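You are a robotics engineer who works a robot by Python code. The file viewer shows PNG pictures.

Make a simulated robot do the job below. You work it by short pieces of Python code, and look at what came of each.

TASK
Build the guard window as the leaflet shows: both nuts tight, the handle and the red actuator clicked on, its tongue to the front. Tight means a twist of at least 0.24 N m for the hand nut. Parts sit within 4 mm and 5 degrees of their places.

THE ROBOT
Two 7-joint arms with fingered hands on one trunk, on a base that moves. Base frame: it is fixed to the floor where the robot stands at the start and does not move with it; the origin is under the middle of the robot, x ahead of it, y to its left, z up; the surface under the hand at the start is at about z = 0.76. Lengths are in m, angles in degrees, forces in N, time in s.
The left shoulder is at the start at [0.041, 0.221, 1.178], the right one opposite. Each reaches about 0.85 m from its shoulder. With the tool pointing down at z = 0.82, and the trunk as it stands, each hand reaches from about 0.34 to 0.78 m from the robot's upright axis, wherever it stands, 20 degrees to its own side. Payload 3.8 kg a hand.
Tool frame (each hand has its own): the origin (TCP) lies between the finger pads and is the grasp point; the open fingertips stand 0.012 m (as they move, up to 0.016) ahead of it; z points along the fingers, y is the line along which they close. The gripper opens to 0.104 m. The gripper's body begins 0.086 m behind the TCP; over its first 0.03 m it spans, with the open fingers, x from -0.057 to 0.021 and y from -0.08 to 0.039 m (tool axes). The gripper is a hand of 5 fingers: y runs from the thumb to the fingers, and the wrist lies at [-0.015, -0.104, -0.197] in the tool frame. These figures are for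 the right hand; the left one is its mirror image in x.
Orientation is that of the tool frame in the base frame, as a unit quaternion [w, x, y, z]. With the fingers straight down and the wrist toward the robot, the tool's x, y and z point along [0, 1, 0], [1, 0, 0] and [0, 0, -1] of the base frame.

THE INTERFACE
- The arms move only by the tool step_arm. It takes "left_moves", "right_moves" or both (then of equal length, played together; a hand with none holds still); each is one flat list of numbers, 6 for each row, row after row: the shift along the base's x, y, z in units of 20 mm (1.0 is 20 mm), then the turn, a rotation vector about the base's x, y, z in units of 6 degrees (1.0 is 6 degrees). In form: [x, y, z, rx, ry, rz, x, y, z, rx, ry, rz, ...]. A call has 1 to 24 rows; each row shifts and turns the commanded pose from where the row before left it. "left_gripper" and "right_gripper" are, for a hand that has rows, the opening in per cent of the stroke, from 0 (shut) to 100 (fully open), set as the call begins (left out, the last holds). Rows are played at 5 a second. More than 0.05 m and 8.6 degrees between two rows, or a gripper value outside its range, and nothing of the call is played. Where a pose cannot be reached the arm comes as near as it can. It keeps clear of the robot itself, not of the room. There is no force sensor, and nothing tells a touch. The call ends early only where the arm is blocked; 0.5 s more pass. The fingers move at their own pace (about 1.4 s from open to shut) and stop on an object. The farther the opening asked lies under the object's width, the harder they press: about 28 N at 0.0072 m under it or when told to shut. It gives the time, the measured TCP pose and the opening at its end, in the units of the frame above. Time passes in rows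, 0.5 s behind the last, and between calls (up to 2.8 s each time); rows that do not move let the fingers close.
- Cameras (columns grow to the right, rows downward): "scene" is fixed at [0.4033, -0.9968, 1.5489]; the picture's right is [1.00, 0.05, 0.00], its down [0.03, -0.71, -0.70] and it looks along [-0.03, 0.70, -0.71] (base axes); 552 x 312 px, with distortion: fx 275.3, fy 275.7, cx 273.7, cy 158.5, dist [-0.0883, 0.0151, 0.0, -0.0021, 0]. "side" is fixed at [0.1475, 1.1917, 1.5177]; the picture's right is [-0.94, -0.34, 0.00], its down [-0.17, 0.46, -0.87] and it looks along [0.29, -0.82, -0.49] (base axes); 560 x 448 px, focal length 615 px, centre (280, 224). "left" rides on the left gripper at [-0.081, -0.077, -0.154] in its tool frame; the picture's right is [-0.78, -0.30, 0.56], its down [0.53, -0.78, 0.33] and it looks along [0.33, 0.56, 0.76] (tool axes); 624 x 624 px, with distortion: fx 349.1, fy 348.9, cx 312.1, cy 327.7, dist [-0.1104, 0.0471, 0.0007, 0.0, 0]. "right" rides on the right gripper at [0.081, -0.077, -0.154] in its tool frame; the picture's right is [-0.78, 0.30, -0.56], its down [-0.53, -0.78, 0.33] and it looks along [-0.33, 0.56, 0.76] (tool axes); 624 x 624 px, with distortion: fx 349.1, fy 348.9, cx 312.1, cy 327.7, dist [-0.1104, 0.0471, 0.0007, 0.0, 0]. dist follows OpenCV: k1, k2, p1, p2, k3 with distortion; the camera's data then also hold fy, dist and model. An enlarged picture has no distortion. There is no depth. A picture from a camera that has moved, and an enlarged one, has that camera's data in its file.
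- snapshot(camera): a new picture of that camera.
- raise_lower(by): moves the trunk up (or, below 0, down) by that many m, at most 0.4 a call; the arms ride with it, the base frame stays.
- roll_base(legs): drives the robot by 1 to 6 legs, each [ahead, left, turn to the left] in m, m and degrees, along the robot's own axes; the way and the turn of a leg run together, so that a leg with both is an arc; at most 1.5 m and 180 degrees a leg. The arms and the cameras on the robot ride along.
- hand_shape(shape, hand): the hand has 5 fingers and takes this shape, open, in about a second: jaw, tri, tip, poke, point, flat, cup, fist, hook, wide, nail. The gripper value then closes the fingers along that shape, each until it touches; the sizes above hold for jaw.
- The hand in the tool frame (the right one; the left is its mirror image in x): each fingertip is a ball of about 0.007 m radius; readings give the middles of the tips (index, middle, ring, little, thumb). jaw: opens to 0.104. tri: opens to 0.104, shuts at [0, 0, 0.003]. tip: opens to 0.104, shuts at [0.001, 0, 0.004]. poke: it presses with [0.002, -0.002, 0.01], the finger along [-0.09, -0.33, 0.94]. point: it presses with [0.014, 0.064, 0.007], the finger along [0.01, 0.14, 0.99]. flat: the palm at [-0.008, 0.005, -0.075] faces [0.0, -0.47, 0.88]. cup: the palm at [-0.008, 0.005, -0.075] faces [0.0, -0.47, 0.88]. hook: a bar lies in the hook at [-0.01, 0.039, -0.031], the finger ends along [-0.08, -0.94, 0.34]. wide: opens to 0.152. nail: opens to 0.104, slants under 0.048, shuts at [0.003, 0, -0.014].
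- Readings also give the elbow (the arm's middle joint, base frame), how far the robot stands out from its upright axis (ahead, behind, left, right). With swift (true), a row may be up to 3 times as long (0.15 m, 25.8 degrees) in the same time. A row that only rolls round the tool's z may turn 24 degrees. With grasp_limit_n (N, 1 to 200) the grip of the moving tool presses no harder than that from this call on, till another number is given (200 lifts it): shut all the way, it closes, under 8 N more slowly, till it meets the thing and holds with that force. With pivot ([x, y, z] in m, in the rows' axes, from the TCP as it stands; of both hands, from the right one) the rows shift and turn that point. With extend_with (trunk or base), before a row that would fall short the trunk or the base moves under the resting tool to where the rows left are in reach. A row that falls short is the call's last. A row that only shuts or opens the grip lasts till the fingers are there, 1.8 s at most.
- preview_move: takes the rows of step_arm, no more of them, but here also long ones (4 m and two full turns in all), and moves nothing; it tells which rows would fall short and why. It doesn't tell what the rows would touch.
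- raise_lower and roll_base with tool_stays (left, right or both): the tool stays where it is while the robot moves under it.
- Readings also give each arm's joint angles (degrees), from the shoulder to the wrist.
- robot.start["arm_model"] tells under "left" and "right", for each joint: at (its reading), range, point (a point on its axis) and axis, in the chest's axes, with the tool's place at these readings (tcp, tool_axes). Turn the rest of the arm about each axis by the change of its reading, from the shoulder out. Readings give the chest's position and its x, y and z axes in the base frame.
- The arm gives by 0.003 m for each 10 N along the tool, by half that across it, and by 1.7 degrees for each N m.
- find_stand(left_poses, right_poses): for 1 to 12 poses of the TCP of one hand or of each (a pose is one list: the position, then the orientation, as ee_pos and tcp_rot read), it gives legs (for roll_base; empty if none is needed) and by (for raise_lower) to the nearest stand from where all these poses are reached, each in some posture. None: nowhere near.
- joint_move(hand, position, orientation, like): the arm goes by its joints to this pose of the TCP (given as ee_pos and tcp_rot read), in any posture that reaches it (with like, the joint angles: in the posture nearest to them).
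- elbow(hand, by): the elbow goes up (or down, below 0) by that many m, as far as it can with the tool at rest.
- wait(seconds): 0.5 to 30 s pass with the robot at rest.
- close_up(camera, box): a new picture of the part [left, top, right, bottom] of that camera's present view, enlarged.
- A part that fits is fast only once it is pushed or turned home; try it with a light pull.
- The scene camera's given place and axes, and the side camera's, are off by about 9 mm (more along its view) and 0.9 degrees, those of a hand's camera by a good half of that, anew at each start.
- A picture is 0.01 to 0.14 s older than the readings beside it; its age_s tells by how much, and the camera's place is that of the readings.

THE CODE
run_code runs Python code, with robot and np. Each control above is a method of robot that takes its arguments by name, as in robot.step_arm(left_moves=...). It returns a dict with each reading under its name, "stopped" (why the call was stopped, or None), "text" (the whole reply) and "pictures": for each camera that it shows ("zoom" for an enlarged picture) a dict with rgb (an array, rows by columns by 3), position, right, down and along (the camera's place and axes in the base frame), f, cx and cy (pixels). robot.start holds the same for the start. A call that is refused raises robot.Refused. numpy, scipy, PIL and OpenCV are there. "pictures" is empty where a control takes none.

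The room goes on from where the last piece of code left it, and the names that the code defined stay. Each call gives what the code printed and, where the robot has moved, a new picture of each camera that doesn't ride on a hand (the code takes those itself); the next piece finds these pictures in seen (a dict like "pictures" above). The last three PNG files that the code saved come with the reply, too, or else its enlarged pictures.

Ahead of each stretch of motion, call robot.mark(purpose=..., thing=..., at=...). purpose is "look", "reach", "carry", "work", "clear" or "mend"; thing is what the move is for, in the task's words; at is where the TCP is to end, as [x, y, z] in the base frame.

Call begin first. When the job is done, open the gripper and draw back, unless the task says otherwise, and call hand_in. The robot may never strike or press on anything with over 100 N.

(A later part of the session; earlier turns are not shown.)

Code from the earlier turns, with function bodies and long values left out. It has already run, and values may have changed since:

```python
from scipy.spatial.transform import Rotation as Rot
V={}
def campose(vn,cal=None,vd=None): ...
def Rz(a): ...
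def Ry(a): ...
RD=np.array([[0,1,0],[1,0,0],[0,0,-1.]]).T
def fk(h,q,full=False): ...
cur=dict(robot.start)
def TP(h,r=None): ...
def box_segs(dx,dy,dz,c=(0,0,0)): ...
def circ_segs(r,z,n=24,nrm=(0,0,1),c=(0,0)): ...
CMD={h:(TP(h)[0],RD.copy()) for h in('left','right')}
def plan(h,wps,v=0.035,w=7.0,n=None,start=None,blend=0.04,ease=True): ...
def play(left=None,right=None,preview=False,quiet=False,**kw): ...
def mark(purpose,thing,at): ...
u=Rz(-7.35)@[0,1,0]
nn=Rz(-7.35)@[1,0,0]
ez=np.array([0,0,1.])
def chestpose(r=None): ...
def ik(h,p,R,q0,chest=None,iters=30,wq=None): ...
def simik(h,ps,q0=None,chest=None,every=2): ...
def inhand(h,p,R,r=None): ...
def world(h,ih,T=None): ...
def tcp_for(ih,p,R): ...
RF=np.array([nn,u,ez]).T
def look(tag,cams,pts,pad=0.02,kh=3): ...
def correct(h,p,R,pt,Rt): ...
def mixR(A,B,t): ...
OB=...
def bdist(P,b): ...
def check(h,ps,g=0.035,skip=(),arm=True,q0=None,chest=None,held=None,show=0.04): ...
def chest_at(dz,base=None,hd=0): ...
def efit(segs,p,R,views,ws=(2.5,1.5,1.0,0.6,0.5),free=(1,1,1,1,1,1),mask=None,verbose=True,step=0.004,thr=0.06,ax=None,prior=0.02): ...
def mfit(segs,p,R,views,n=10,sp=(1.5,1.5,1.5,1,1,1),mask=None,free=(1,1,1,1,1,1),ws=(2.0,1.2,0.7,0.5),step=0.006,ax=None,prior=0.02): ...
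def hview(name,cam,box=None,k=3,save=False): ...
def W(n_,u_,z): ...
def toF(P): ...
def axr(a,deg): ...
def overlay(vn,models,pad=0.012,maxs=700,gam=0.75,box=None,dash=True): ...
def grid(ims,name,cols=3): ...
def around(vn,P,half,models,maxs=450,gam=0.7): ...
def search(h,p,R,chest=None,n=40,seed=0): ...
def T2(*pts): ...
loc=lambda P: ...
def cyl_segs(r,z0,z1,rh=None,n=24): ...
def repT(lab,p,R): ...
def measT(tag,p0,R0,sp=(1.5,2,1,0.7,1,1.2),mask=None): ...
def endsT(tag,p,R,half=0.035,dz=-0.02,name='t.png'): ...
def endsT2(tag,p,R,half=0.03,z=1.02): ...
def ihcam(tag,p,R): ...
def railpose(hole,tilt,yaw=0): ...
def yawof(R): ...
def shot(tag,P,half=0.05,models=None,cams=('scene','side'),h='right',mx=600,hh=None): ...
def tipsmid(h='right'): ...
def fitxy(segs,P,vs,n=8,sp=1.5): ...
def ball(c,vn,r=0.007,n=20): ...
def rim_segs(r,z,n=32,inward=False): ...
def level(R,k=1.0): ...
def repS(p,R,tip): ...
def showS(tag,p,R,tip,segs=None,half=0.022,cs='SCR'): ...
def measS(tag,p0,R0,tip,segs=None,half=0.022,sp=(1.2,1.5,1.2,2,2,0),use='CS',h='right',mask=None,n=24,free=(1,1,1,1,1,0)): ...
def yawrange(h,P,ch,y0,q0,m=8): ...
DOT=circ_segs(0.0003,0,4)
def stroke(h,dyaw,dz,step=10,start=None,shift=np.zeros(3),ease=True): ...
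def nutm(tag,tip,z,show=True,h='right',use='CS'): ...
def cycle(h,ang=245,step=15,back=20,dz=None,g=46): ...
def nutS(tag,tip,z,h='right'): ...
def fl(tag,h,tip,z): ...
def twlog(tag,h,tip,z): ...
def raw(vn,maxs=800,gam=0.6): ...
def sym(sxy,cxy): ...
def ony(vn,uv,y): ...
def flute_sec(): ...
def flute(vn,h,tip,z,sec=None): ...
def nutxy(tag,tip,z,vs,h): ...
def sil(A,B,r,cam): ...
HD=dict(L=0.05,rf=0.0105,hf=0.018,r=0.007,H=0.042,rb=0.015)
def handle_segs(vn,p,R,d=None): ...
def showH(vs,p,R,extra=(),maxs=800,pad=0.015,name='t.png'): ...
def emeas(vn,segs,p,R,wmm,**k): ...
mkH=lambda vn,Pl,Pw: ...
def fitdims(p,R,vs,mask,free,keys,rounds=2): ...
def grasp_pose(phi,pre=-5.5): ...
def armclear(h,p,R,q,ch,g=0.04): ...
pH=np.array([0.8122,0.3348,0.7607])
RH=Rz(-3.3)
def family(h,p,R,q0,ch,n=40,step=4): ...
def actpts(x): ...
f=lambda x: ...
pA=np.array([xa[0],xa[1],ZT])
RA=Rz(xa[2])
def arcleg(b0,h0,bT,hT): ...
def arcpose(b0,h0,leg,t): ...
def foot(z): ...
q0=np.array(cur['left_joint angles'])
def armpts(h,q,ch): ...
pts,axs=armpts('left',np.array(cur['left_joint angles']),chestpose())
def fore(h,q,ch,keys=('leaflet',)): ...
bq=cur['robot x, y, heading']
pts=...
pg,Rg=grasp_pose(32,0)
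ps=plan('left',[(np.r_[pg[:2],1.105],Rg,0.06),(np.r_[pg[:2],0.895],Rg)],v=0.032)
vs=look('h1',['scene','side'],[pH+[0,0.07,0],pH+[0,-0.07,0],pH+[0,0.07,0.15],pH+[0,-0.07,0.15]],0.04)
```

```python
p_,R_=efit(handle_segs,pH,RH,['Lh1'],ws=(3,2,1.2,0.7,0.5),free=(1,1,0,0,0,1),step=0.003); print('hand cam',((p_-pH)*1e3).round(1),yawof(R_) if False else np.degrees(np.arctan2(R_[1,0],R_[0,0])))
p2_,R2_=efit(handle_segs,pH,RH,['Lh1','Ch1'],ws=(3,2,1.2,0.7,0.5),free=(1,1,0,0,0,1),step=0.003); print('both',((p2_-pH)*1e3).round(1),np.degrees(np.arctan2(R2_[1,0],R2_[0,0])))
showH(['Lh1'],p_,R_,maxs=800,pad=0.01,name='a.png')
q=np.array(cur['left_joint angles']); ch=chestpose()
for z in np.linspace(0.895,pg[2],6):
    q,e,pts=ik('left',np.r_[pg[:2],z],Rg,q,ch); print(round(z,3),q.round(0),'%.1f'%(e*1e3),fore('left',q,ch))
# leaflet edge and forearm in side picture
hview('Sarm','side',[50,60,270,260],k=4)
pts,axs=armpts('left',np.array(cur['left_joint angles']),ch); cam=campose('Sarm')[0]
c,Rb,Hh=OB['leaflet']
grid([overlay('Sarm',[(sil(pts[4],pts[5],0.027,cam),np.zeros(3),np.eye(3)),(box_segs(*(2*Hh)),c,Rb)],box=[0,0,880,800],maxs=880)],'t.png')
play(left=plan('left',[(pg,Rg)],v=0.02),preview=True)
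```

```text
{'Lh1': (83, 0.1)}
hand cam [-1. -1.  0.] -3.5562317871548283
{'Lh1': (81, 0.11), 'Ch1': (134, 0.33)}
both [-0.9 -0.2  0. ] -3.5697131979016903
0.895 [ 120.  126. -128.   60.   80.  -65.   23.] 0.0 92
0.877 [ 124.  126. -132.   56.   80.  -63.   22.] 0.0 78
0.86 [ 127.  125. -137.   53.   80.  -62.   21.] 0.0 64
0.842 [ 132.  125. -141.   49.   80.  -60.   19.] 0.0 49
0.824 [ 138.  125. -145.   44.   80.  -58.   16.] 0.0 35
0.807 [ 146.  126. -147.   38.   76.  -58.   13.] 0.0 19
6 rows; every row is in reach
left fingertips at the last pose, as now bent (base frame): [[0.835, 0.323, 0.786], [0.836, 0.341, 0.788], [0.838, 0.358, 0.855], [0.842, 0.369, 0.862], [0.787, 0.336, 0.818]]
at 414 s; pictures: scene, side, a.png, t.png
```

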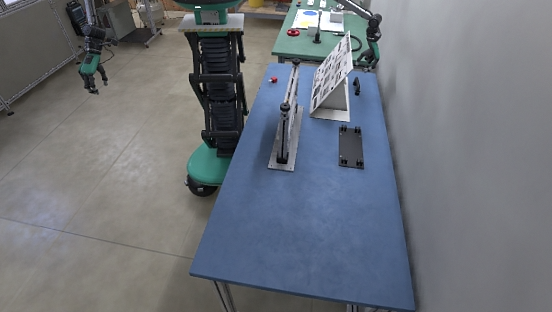

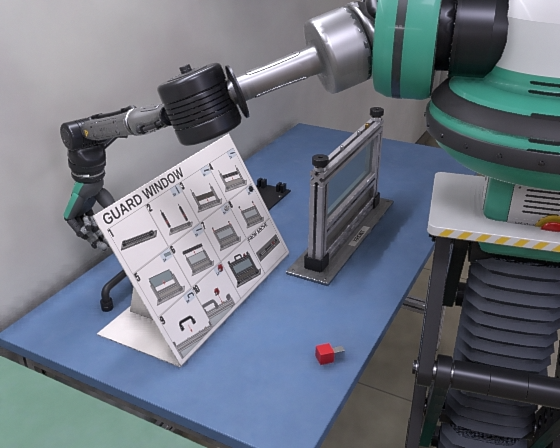

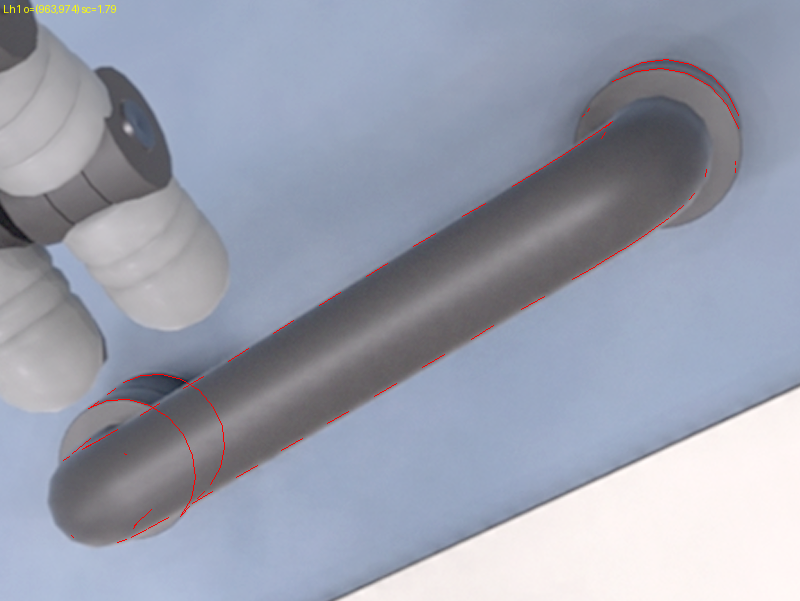

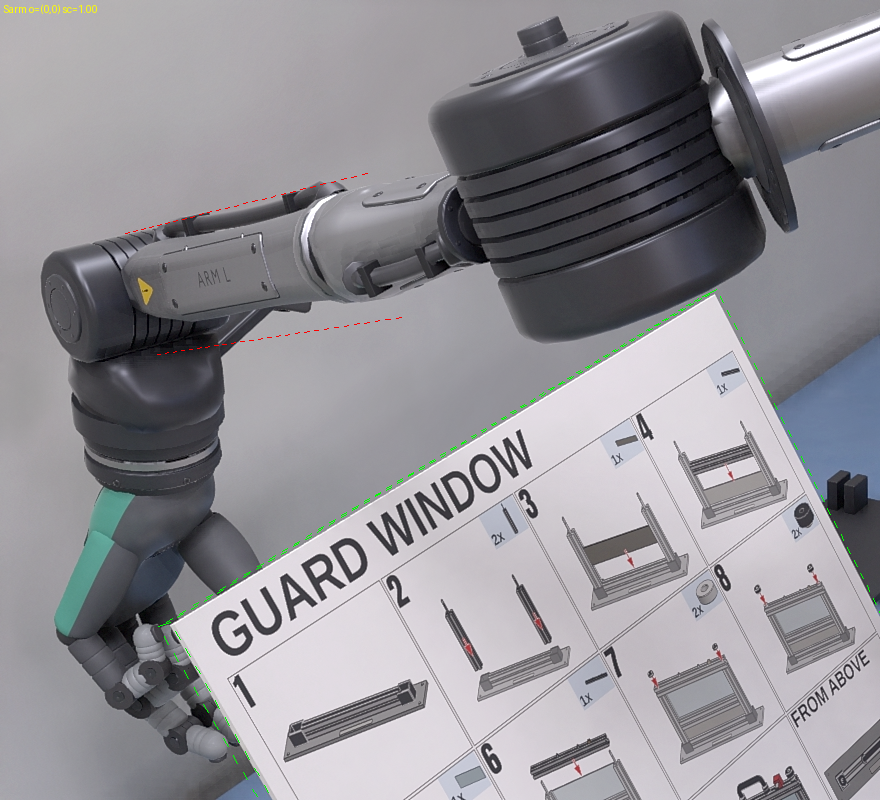

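```python
pH=p_.copy(); RH=R_.copy(); bar=pH+0.0435*ez
Rg=RH@Ry(32)@RD; pg=bar-Rg@np.array([0,0,0.002])
tp,tR=TP('left'); c0,cR=CMD['left']
pc=pg+(c0-tp)*0.8; Rc=Rg@(tR.T@cR)
r=play(left=plan('left',[(pc,Rc)],v=0.02))
print('to target mm',((TP('left')[0]-pg)*1e3).round(1),'bar in tool',(TP('left')[1].T@(bar-TP('left')[0])*1e3).round(1),'fore',fore('left',np.array(cur['left_joint angles']),chestpose()))
vs=look('h2',['scene','side'],[pH+[0,0.07,0],pH+[0,-0.07,0],pH+[0,0.07,0.1],pH+[0,-0.07,0.1]],0.04); hview('Lh2','left',[-30,-30,654,654],k=3)
showH(vs+['Lh2'],pH,RH,maxs=600,pad=0.03)
```

```text
t 415.9 6 rows
left [0.8129 0.3343 0.8056] err mm [-0.2 -0.7 -0.9] deg [-0.45  0.32 -0.34] w 0.0438 elbow [0.5368, 0.39, 1.1794] q [151.2, 128.1, -142.4, 35.2, 67.4, -60.3, 10.5]
to target mm [ 0.6  0.5 -0.3] bar in tool [-0.6 -0.6  2.1] fore 16
at 416 s; pictures: scene, side, t.png
```

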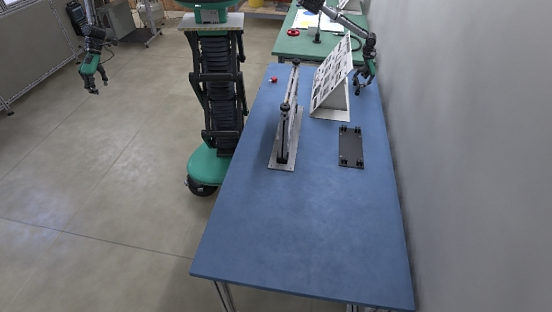

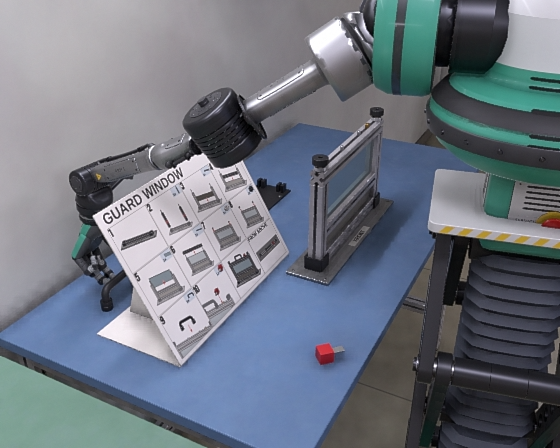

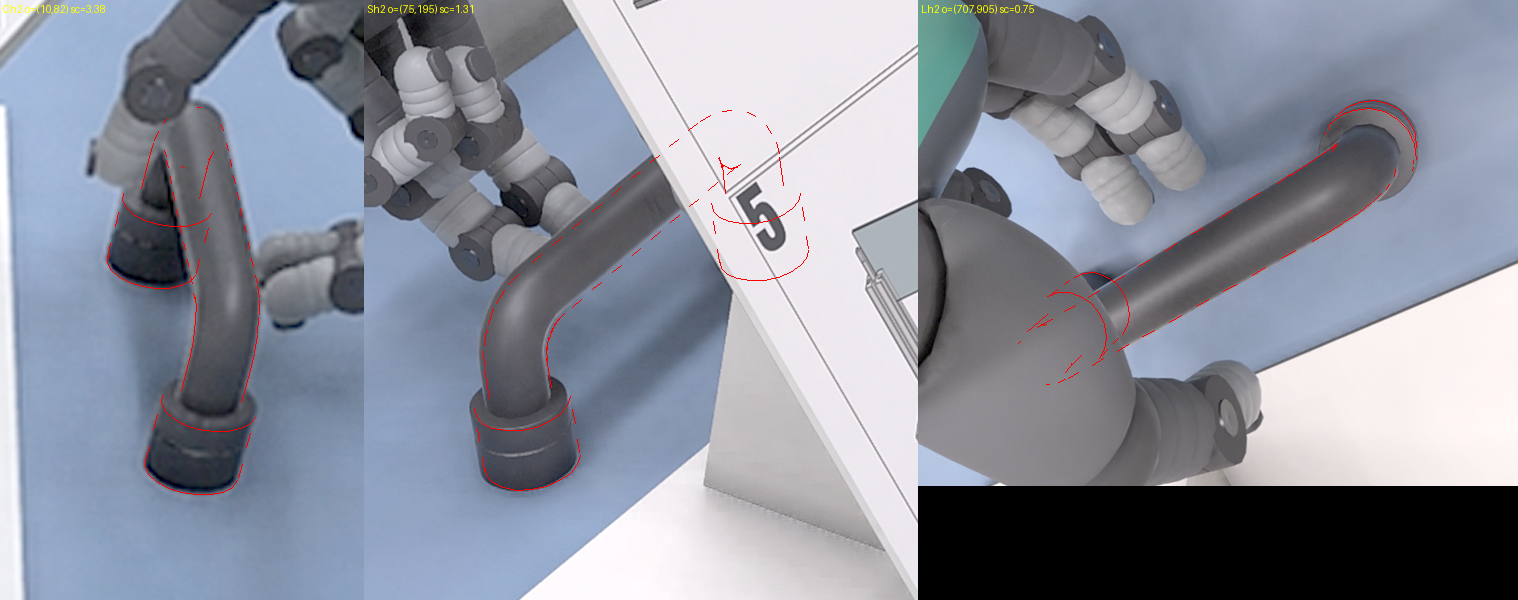

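```python
r=play(left=[CMD['left']]*4,left_gripper=0)
print(cur['left_fingertips'])
vs=look('h3',['scene','side'],[pH+[0,0.07,0],pH+[0,-0.07,0],pH+[0,0.07,0.1],pH+[0,-0.07,0.1]],0.04); hview('Lh3','left',[-30,-30,654,654],k=3)
showH(vs+['Lh3'],pH,RH,maxs=600,pad=0.03)
```

```text
t 418.4 4 rows
left [0.8128 0.3347 0.8054] err mm [-0.3 -0.3 -1.1] deg [-0.28  0.14 -0.31] w 0.0104 elbow [0.5412, 0.3921, 1.1758] q [151.1, 128.2, -142.4, 35.3, 67.4, -60.2, 10.6]
[[-0.0082, 0.0113, 0.0043], [0.0053, 0.0127, 0.0027], [0.0247, -0.0069, -0.061], [0.0368, -0.0079, -0.067], [-0.0002, -0.0108, 0.0018]]
at 418 s; pictures: scene, side, t.png
```

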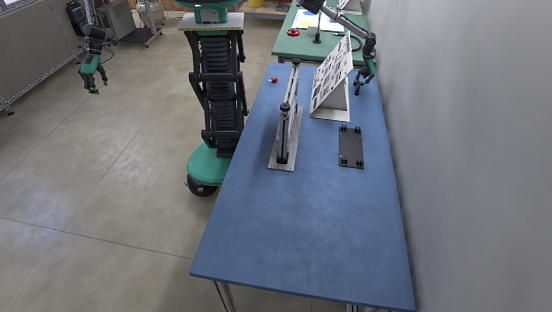

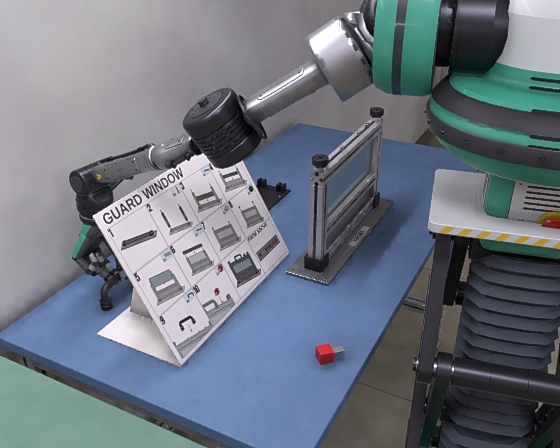

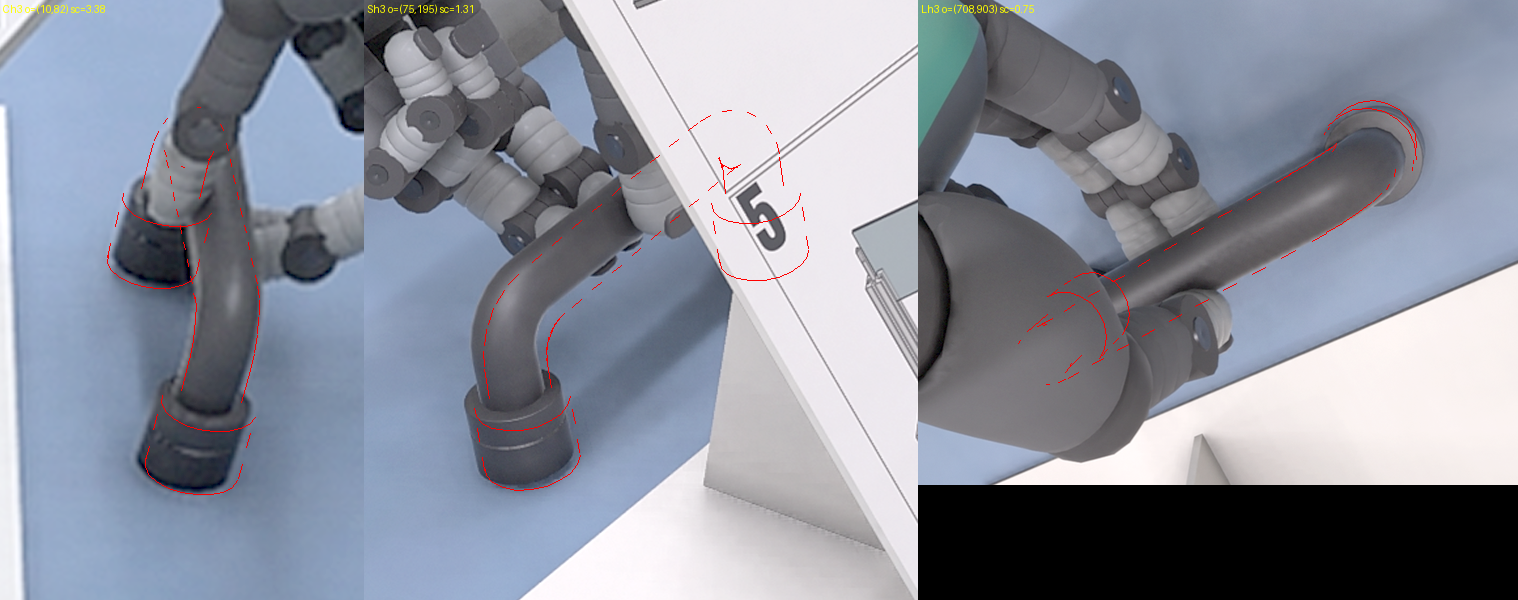

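```python
def repH(tag,p,R):
    tp,tR=TP('left'); b=p+R@[0,0,0.0435]; e=Rot.from_matrix(RF.T@R).as_rotvec(degrees=True)
    print(tag,'feet centre',(toF(p)*1e3).round(1),'rot(n,u,z)',e.round(2),'bar in tool',(tR.T@(b-tp)*1e3).round(1),'| feet R',(toF(p-0.05*R[:,1])*1e3).round(1),'L',(toF(p+0.05*R[:,1])*1e3).round(1))
pa,Ra=mfit(handle_segs,pH,RH@Rz(-2),['Ch3','Sh3','Lh3'],n=12,sp=(1,1,0.5,0.5,1.5,1.5),step=0.003); repH('all',pa,Ra); repH('before',pH,RH)
grid([around(vn,bar-0.015*ez,0.045 if vn[0]!='L' else 0.06,[(handle_segs(vn,pa,Ra),pa,Ra)],maxs=640,gam=0.5) for vn in['Ch3','Sh3','Lh3']],'t.png',3)
```

```text
scores [(124, np.float64(0.0)), (112, np.float64(1.3)), (110, np.float64(1.3)), (110, np.float64(1.3)), (105, np.float64(1.6)), (103, np.float64(1.6))]
{'Ch3': (73, 0.52), 'Sh3': (58, 0.08), 'Lh3': (40, 0.1)}
all feet centre [312.3 437.1 762.3] rot(n,u,z) [0.52 3.11 1.24] bar in tool [-1.3  0.4 -0.7] | feet R [313.3 387.1 761.8] L [311.2 487.1 762.8]
before feet centre [312.4 436.9 760.7] rot(n,u,z) [0.   0.   3.75] bar in tool [-1.  -0.6  1.8] | feet R [315.7 387.  760.7] L [309.1 486.8 760.7]
at 418 s; pictures: t.png
```

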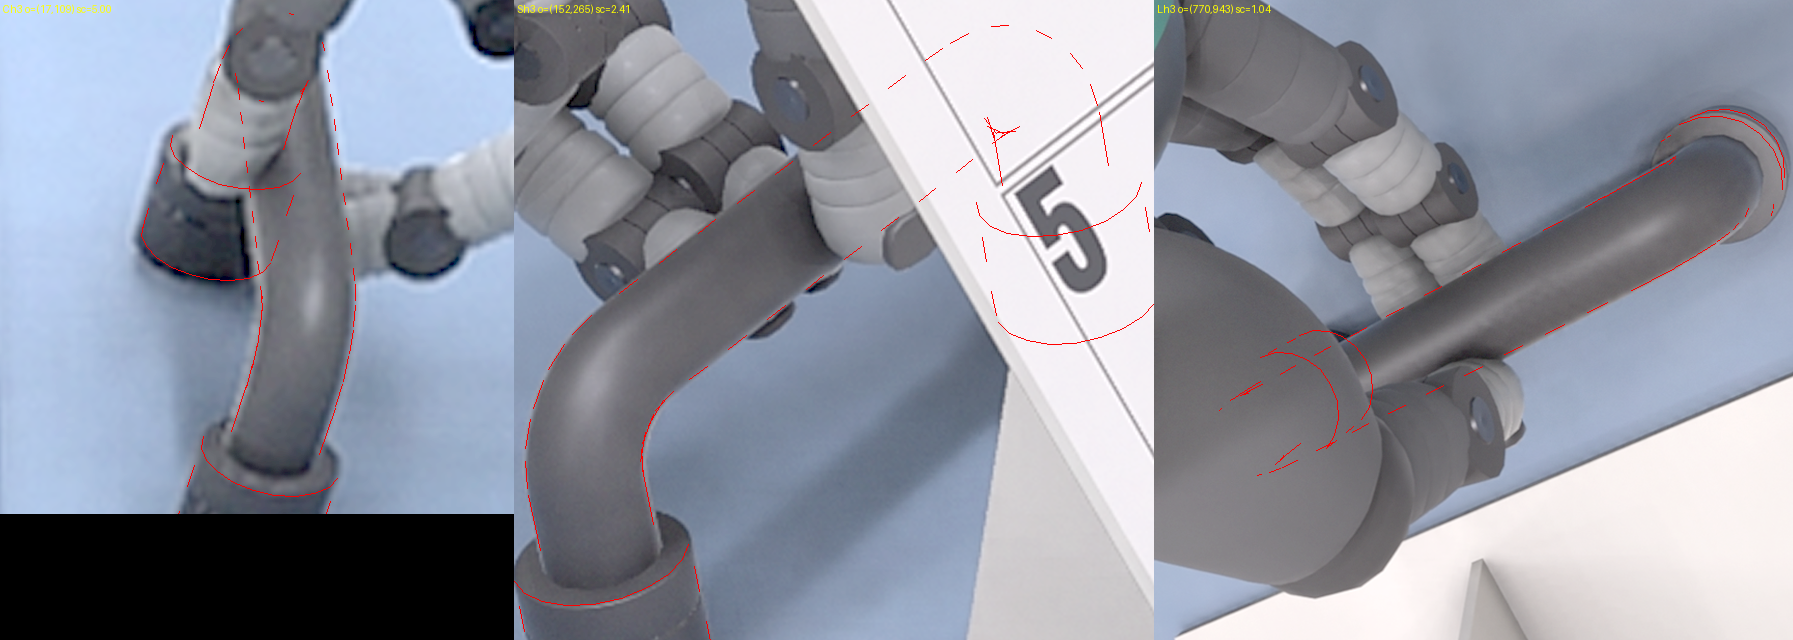

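```python
ihH=inhand('left',pa,Ra)
pHs=W(0.0005,-0.0003,0.9990); RHs=RF.copy()
ph,Rh=tcp_for(ihH,pHs+[0,0,0.030],RHs); print(ph,Rot.from_matrix(Rh@RD.T).as_euler('ZYX',degrees=True))
HP=np.array([[x,y,z] for x in(-0.012,0.012) for y in(-0.062,0,0.062) for z in(0,0.05)]); heldH=HP@ihH[1].T+ihH[0]
c0,cR=CMD['left']
psC=plan('left',[(np.r_[c0[:2],1.125],cR,0.05),(np.r_[ph[:2],1.125],Rh,0.04),(ph,Rh)],v=0.035)
q=check('left',psC,g=0.012,held=heldH,show=0.06); simik('left',psC,every=3)
play(left=psC,preview=True)
# actuator
Rga=RA@Rz(-90)@RD; pga=pA+[0,0,0.014]
Rpa=RF@Rz(-90)@RD; ppa=W(0.0009,-0.1053,1.013)
psA=plan('left',[(ph+[0,0,0.03],Rh,0.03),(np.r_[pga[:2]+[0.02,-0.1],1.06],mixR(Rh,Rga,0.7),0.1),(pga+[0,0,0.1],Rga,0.05),(pga,Rga)],start=(ph,Rh))
print('to actuator'); qa=simik('left',psA,q0=q,every=3)
psB=plan('left',[(pga+[0,0,0.15],Rga,0.1),(np.r_[pga[:2]+[0.02,-0.15],1.08],mixR(Rga,Rpa,0.5),0.1),(ppa+[0,0,0.07],Rpa,0.04),(ppa,Rpa)],start=(pga,Rga))
print('to peg'); qb=simik('left',psB,q0=qa,every=3)
```

```text
[ 0.4457 -0.0588  1.0721] [-5.2176 28.9519 -0.6334]
clear: {'table': (21, 0, 'held'), 'wall': (52, 0, 'hand4'), 'leaflet': (24, 0, 'fore'), 'pane': (55, 26, 'held'), 'top': (20, 26, 'held')} | q_end [ 107.   79. -115.  115.   82.  -84.  117.] min margin 8 err 0.0
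0 [0.813 0.335 0.825] [ 144.  129. -139.   44.   68.  -62.   15.] err 0.0 elbow [0.538 0.413 1.185] wrist [0.829 0.347 1.048]
3 [0.813 0.335 0.927] [ 123.  131. -120.   64.   70.  -73.   24.] err 0.0 elbow [0.532 0.465 1.228] wrist [0.829 0.347 1.15 ]
6 [0.813 0.335 1.029] [ 113.  131. -103.   74.   72.  -85.   26.] err 0.0 elbow [0.53  0.485 1.26 ] wrist [0.829 0.347 1.251]
9 [0.796 0.317 1.121] [108. 131. -90.  82.  73. -98.  31.] err 0.0 elbow [0.531 0.491 1.283] wrist [0.812 0.33  1.343]
12 [0.727 0.243 1.125] [ 110.  133.  -93.  101.   75. -100.   48.] err 0.0 elbow [0.526 0.495 1.274] wrist [0.741 0.257 1.348]
15 [0.658 0.169 1.125] [ 112.  128.  -97.  115.   76. -101.   66.] err 0.0 elbow [0.54  0.476 1.273] wrist [0.67  0.183 1.348]
18 [0.589 0.094 1.125] [ 113.  118. -103.  122.   78. -101.   84.] err 0.0 elbow [0.569 0.431 1.285] wrist [0.598 0.109 1.348]
21 [0.519 0.02  1.125] [ 114.  101. -108.  122.   81.  -97.  102.] err 0.0 elbow [0.595 0.356 1.314] wrist [0.527 0.036 1.348]
24 [ 0.451 -0.053  1.119] [ 112.   81. -111.  116.   85.  -91.  115.] err 0.0 elbow [0.595 0.262 1.35 ] wrist [ 0.456 -0.037  1.342]
26 [ 0.446 -0.059  1.072] [ 107.   79. -115.  115.   82.  -84.  117.] err 0.0 elbow [0.593 0.251 1.345] wrist [ 0.451 -0.042  1.295]
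27 rows; every row is in reach
left fingertips at the last pose, as now bent (base frame): [[0.453, -0.069, 1.062], [0.456, -0.055, 1.062], [0.471, -0.036, 1.127], [0.474, -0.025, 1.133], [0.435, -0.059, 1.074]]
to actuator
0 [ 0.446 -0.058  1.091] [ 109.   79. -113.  116.   83.  -87.  117.] err 0.0 elbow [0.593 0.253 1.348] wrist [ 0.451 -0.042  1.314]
3 [0.428 0.039 1.09 ] [ 110.   98. -114.  140.   71.  -93.  114.] err 0.0 elbow [0.597 0.343 1.317] wrist [0.417 0.067 1.311]
6 [0.411 0.141 1.077] [ 125.  112. -130.  144.   69. -101.   95.] err 66.6 elbow [0.579 0.395 1.268] wrist [0.435 0.1   1.294]
9 [0.393 0.241 1.054] [  40.  147. -109.  144.  143.  -10.  -20.] err 124.0 elbow [0.475 0.478 1.504] wrist [0.524 0.333 1.213]
12 [0.379 0.316 0.985] [  46.  147. -147.  144.   82.   23.   -0.] err 77.5 elbow [0.462 0.509 1.482] wrist [0.432 0.441 1.161]
15 [0.369 0.364 0.893] [  24.   74. -146.  138.  131.  101.  -25.] err 0.0 elbow [0.582 0.317 1.235] wrist [0.318 0.453 1.092]
18 [0.367 0.376 0.79 ] [  17.   57. -138.  116.  142.   99.  -17.] err 0.0 elbow [0.541 0.299 1.158] wrist [0.315 0.468 0.988]
19 [0.367 0.376 0.775] [  17.   55. -137.  113.  144.   97.  -16.] err 0.0 elbow [0.535 0.299 1.15 ] wrist [0.315 0.468 0.972]
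to peg
0 [0.367 0.376 0.794] [  18.   57. -138.  117.  142.   99.  -17.] err 0.0 elbow [0.542 0.299 1.16 ] wrist [0.315 0.468 0.991]
3 [0.368 0.37  0.898] [  23.   72. -147.  137.  129.  104.  -26.] err 0.0 elbow [0.58  0.317 1.228] wrist [0.316 0.462 1.095]
6 [0.375 0.317 0.986] [  20.   94. -147.  144.  102.   91.  -34.] err 43.9 elbow [0.595 0.36  1.331] wrist [0.347 0.466 1.142]
9 [0.385 0.239 1.052] [  10.  127. -120.  144.   76.   60.   -6.] err 97.2 elbow [0.551 0.37  1.482] wrist [0.46 0.42 1.17]
12 [0.397 0.14  1.08 ] [  2. 147. -57. 144.  62.  15.  60.] err 90.1 elbow [0.486 0.315 1.565] wrist [0.513 0.189 1.262]
15 [0.409 0.036 1.081] [ 102.  111. -112.  144.   62.  -58.   38.] err 29.8 elbow [0.581 0.407 1.307] wrist [0.444 0.109 1.281]
18 [ 0.422 -0.067  1.082] [ 113.   94. -123.  132.   59.  -53.   42.] err 0.0 elbow [0.599 0.322 1.321] wrist [0.44  0.037 1.279]
21 [ 0.433 -0.162  1.063] [ 110.   74. -124.  109.   70.  -40.   33.] err 0.0 elbow [0.587 0.229 1.352] wrist [ 0.461 -0.061  1.26 ]
23 [ 0.433 -0.164  1.013] [ 104.   71. -126.  106.   64.  -34.   38.] err 0.0 elbow [0.582 0.213 1.344] wrist [ 0.461 -0.063  1.21 ]
at 418 s; pictures: scene, side
```

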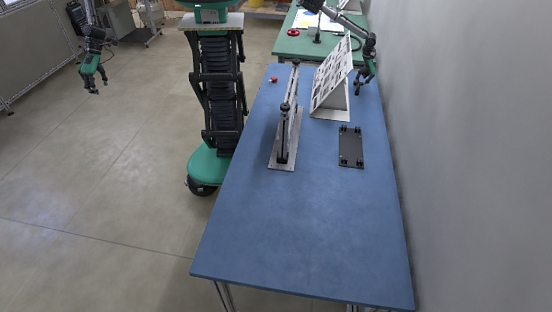

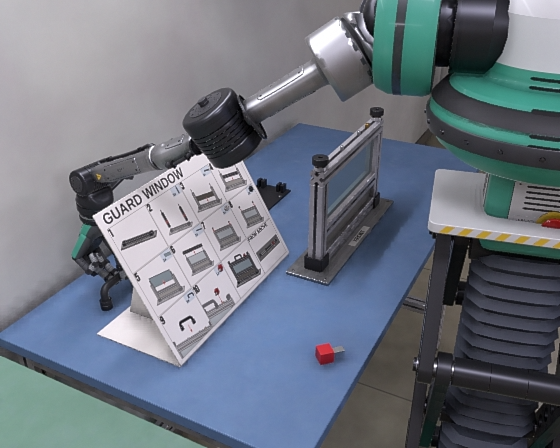

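```python
mark('carry','handle',tcp_for(ihH,pHs,RHs)[0])
psC=plan('left',[(np.r_[c0[:2],1.125],cR,0.05),(np.r_[ph[:2],1.125],Rh,0.045),(ph,Rh)],v=0.039)
print(len(psC))
r=play(left=psC); print(cur['left_fingertips'])
def measH(tag,p0,R0,sp=(1,1,1,0.7,1.5,1),n=14,show=True,use='CSL'):
    vs=look(tag,['scene','side'],[p0+u*s*0.12+ez*z for s in(-1,1) for z in(-0.05,0.07)],0.02); hview('L'+tag,'left',[-30,-30,654,654],k=3); vs=vs+['L'+tag]
    p,R=mfit(handle_segs,p0,R0,[v for v in vs if v[0] in use],n=n,sp=sp,step=0.003,ax=RF); repH(use,p,R)
    if show: showH2(vs,p,R)
    return p,R
def pin_segs(vn):
    S=[]; cam=campose(vn)[0]
    for s in(-1,1):
        c=W(0.0005,-0.0003+s*0.05,0.999); S+=sil(c,c+[0,0,0.008],0.004,cam)+[(a+c,b+c,n,k) for a,b,n,k in circ_segs(0.003,0.0097)] if False else sil(c,c+[0,0,0.008],0.004,cam)
    return S
def showH2(vs,p,R,half=0.055):
    grid([around(vn,p+0.015*ez,half if vn[0]!='L' else 0.075,[(handle_segs(vn,p,R),p,R),(pin_segs(vn),np.zeros(3),np.eye(3))],maxs=640,gam=0.6) for vn in vs],'t.png',3)
pb,Rb=measH('h4',*world('left',ihH))
```

```text
24
t 423.7 24 rows
left [ 0.4466 -0.0601  1.07  ] err mm [ 0.9 -1.3 -2.1] deg [-0.12  0.3  -0.02] w 0.0113 elbow [0.5894, 0.2537, 1.3415] q [98.7, 79.5, -106.2, 115.0, 80.6, -84.8, 116.6]
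[[-0.0065, 0.0122, 0.0035], [0.0141, 0.0108, 0.0025], [0.0245, -0.0032, -0.0653], [0.0368, -0.0053, -0.0709], [0.0006, -0.0126, 0.0022]]
scores [(123, np.float64(0.0)), (122, np.float64(0.1)), (79, np.float64(2.5)), (76, np.float64(3.4)), (73, np.float64(3.5)), (72, np.float64(4.4))]
{'Ch4': (69, 0.32), 'Sh4': (63, 0.15), 'Lh4': (27, 0.16)}
CSL feet centre [   1.7    4.4 1028.6] rot(n,u,z) [ 3.53 -1.77  4.22] bar in tool [ 1.9 -1.3 -1.6] | feet R [   5.4  -45.3 1025.5] L [  -2.1   54.2 1031.6]
at 424 s; pictures: scene, side, t.png
```

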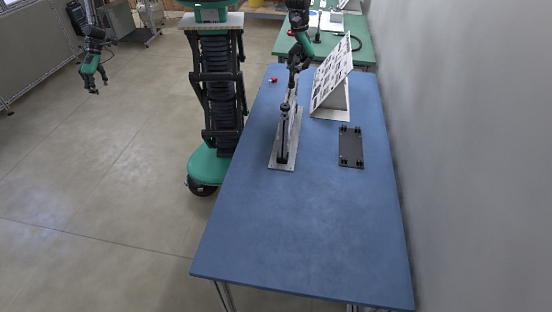

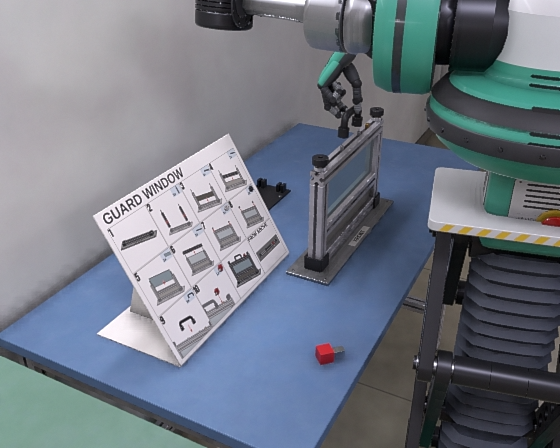

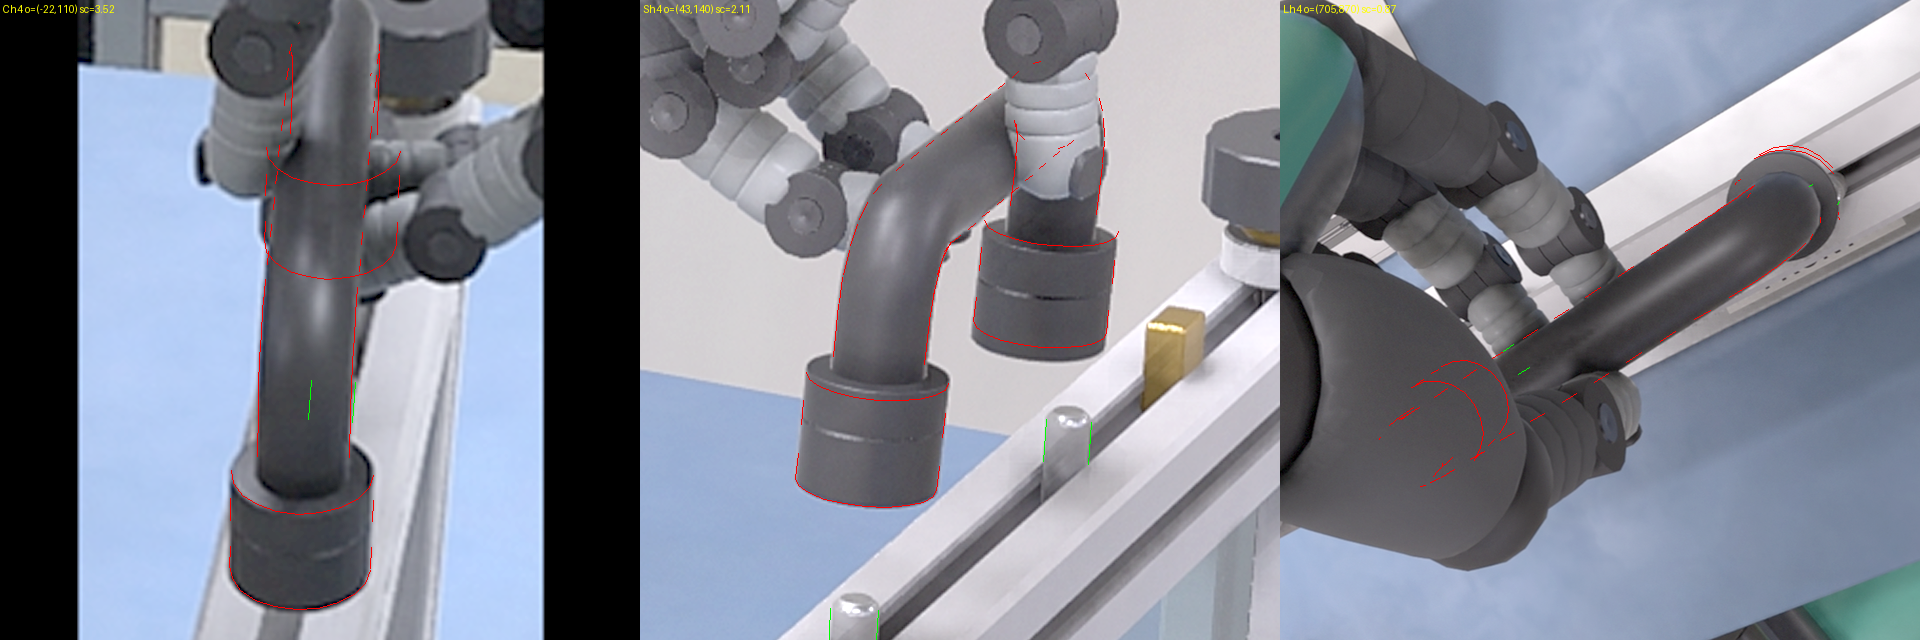

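```python
vs=['Ch4','Sh4','Lh4']
pb2,Rb2=mfit(handle_segs,pb,axr(nn,1.0)@Rb,vs,n=30,sp=(1,1.5,1,1.0,1.5,1),step=0.003,ax=RF); repH('re',pb2,Rb2); showH2(vs,pb2,Rb2,0.05)
```

```text
scores [(138, np.float64(0.0)), (138, np.float64(0.0)), (138, np.float64(0.0)), (138, np.float64(0.0)), (138, np.float64(0.0)), (138, np.float64(0.0))]
{'Ch4': (72, 0.22), 'Sh4': (77, 0.15), 'Lh4': (27, 0.17)}
re feet centre [   1.2    5.8 1029. ] rot(n,u,z) [ 5.05 -1.22  4.3 ] bar in tool [ 2.1 -1.4 -1.9] | feet R [   5.   -43.9 1024.6] L [  -2.6   55.4 1033.4]
at 424 s; pictures: t.png
```

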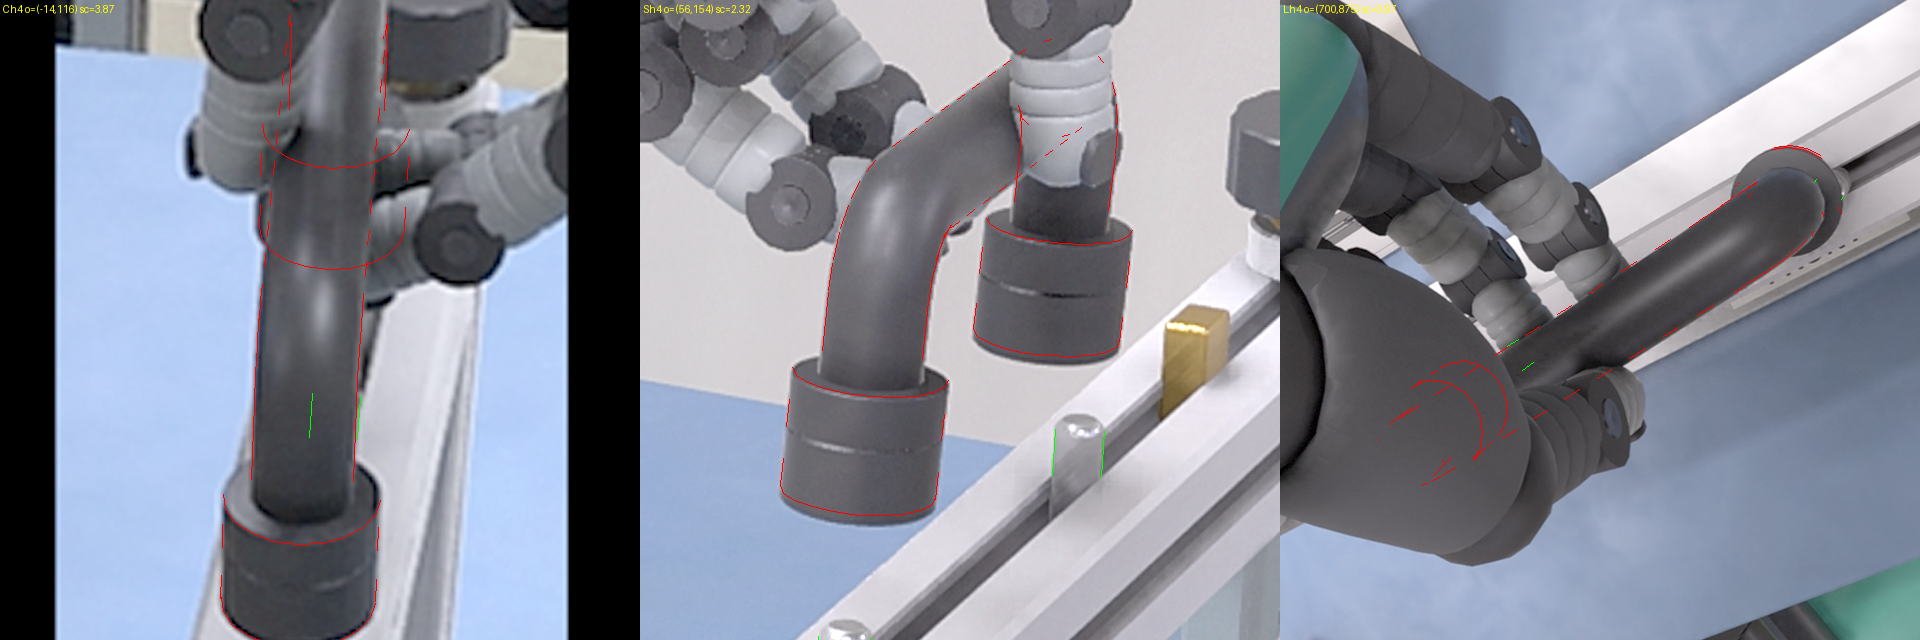

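```python
HD.update(hf=0.020,H=0.045,rf=0.0118)
pb3,Rb3=fitdims(pb2-Rb2[:,2]*0.0015,Rb2,vs,None,(1,1,1,1,1,1),[('hf',[-0.0005,0,0.0005]),('H',[-0.001,-0.0005,0,0.0005,0.001]),('rf',[-0.0002,0,0.0002]),('r',[-0.0002,0,0.0002]),('rb',[-0.002,-0.001,0,0.001,0.002]),('L',[-0.0005,0,0.0005])],rounds=2)
def repH(tag,p,R):
    tp,tR=TP('left'); b=p+R@[0,0,HD['H']]; e=Rot.from_matrix(RF.T@R).as_rotvec(degrees=True)
    print(tag,'feet centre',(toF(p)*1e3).round(1),'rot(n,u,z)',e.round(2),'bar in tool',(tR.T@(b-tp)*1e3).round(1),'| feet R',(toF(p-0.05*R[:,1])*1e3).round(1),'L',(toF(p+0.05*R[:,1])*1e3).round(1))
repH('all',pb3,Rb3)
p_,R_=efit(handle_segs,pb3,Rb3,vs[:2],ws=(1.0,0.6,0.5),step=0.002); repH('CS',p_,R_)
showH2(vs,p_,R_,0.05)
```

```text
156 {'L': 49.5, 'rf': 11.8, 'hf': 20.0, 'r': 7.6, 'H': 45.5, 'rb': 11.0} [ 0.4479 -0.0544  1.0274] -3.169971932046957
165 {'L': 50.0, 'rf': 11.8, 'hf': 20.0, 'r': 7.8, 'H': 44.5, 'rb': 9.0} [ 0.4475 -0.053   1.028 ] -2.889394904626225
all feet centre [   0.8    6.9 1028. ] rot(n,u,z) [ 4.96 -1.08  4.47] bar in tool [ 3.2 -1.6 -1.8] | feet R [   4.8  -42.8 1023.7] L [  -3.1   56.6 1032.3]
{'Ch4': (123, 0.18), 'Sh4': (141, 0.11)}
CS feet centre [   0.8    6.8 1028. ] rot(n,u,z) [ 4.95 -1.01  4.45] bar in tool [ 3.2 -1.6 -1.8] | feet R [   4.7  -42.8 1023.7] L [  -3.1   56.5 1032.3]
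at 424 s; pictures: t.png
```

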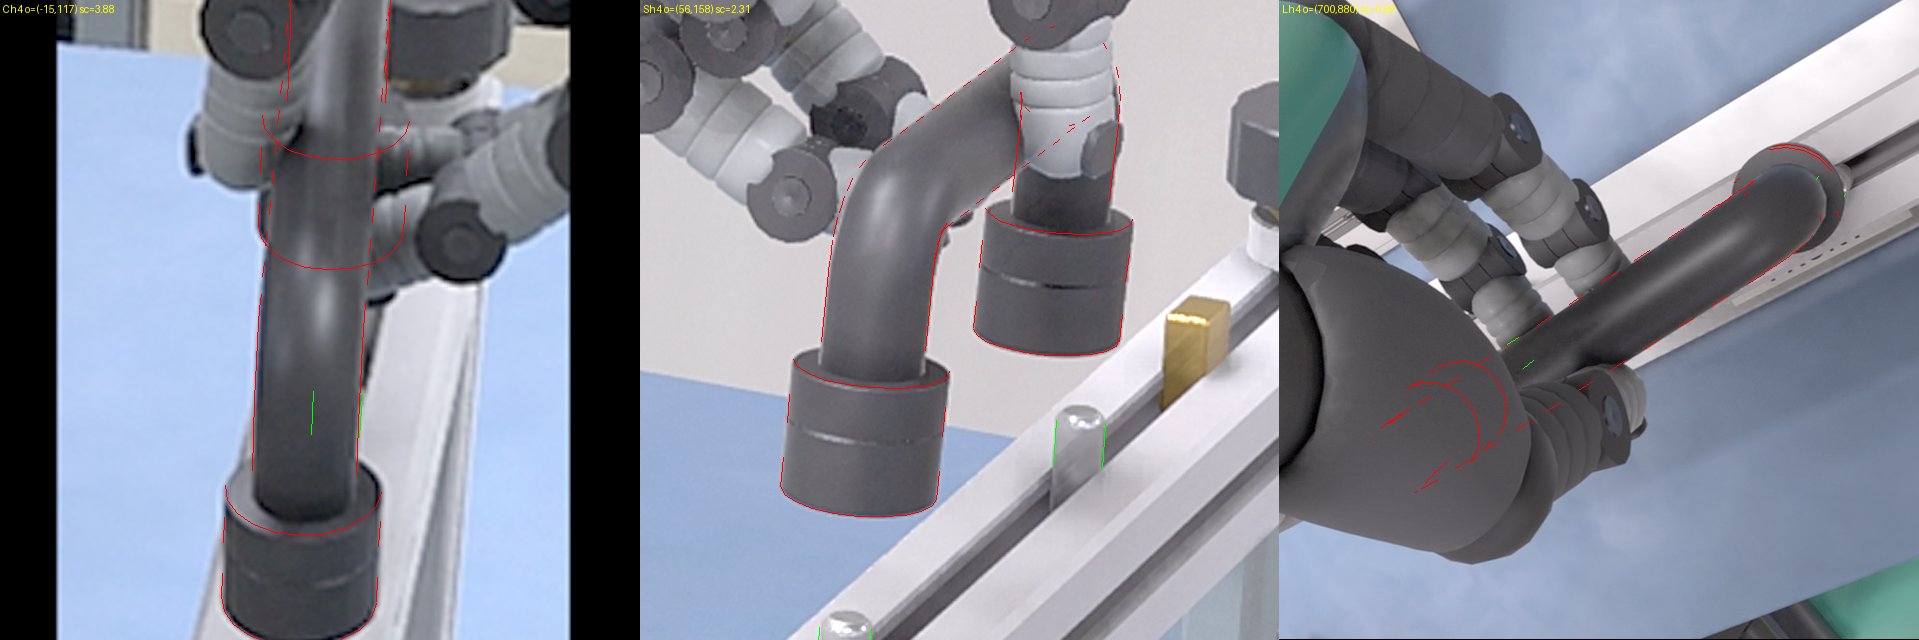

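```python
pb,Rb=p_,R_
tgt=correct('left',pb,Rb,pHs+[0,0,0.0130],RHs)
r=play(left=plan('left',[tgt],n=4)); print(cur['left_fingertips'])
pb,Rb=measH('h5',pHs+[0,0,0.013],RHs,use='CS',n=20,sp=(1,1,1,1,1,1))
```

```text
t 425.0 4 rows
left [ 0.4458 -0.0645  1.0544] err mm [ 0.6 -2.2 -2.2] deg [-0.13  0.14 -0.12] w 0.0066 elbow [0.597, 0.2634, 1.334] q [96.6, 82.2, -106.9, 116.7, 77.0, -77.3, 112.6]
[[-0.0069, 0.007, 0.0019], [0.0105, 0.0052, 0.0008], [0.0245, -0.0032, -0.0653], [0.0368, -0.0053, -0.0709], [0.001, 0.0019, -0.0018]]
scores [(42, np.float64(0.0)), (38, np.float64(2.2)), (37, np.float64(2.2)), (37, np.float64(2.5)), (36, np.float64(4.0)), (36, np.float64(2.6))]
{'Ch5': (36, 0.23), 'Sh5': (39, 0.2)}
CS feet centre [  -0.5    2.5 1013.4] rot(n,u,z) [ 0.43 -0.9  -2.16] bar in tool [ 6.5 -3.8 -2.6] | feet R [  -2.3  -47.4 1013. ] L [   1.4   52.5 1013.8]
at 425 s; pictures: scene, side, t.png
```

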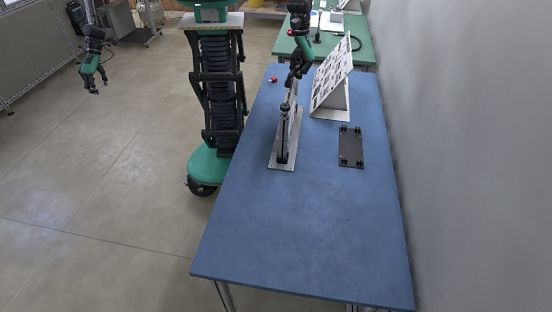

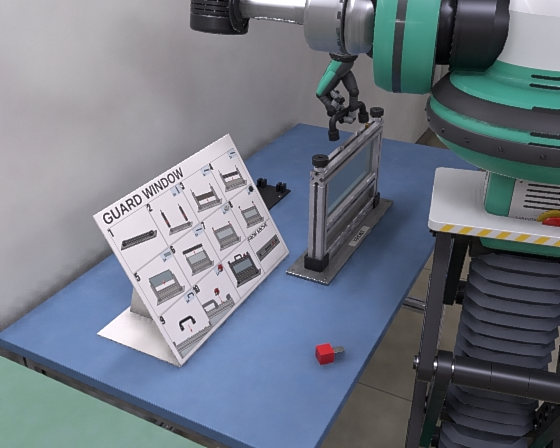

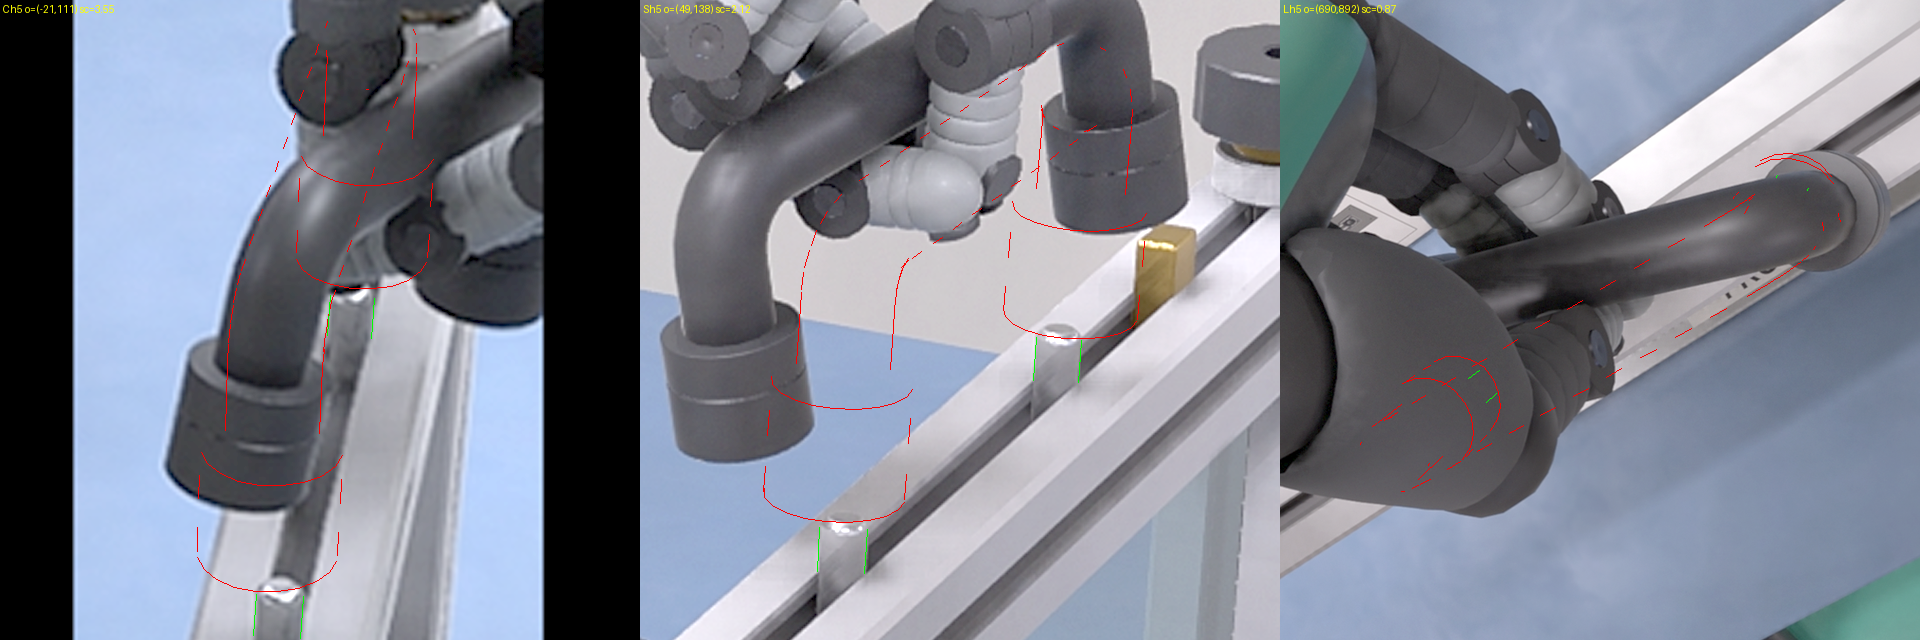

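```python
vs=look('h6',['scene','side'],[W(n_,u_,z_) for n_ in(-0.05,0.05) for u_ in(-0.08,0.08) for z_ in(0.99,1.13)],0.02); hview('Lh6','left',[-30,-30,654,654],k=3); vs=vs+['Lh6']
grid([around(vn,W(0,0,1.055),0.075 if vn[0]!='L' else 0.09,[(DOT,W(0,0,1.0),np.eye(3))],maxs=660,gam=0.55) for vn in vs],'t.png',3)
r=robot.snapshot(camera='side'); print(r['time'],r['left_fingertips'],r['left_gripper_width'])
```

```text
Traceback (most recent call last):
  File "code227", line 3, in <module>
    r=robot.snapshot(camera='side'); print(r['time'],r['left_fingertips'],r['left_gripper_width'])
                                           ~^^^^^^^^
KeyError: 'time'
at 425 s; pictures: t.png
```

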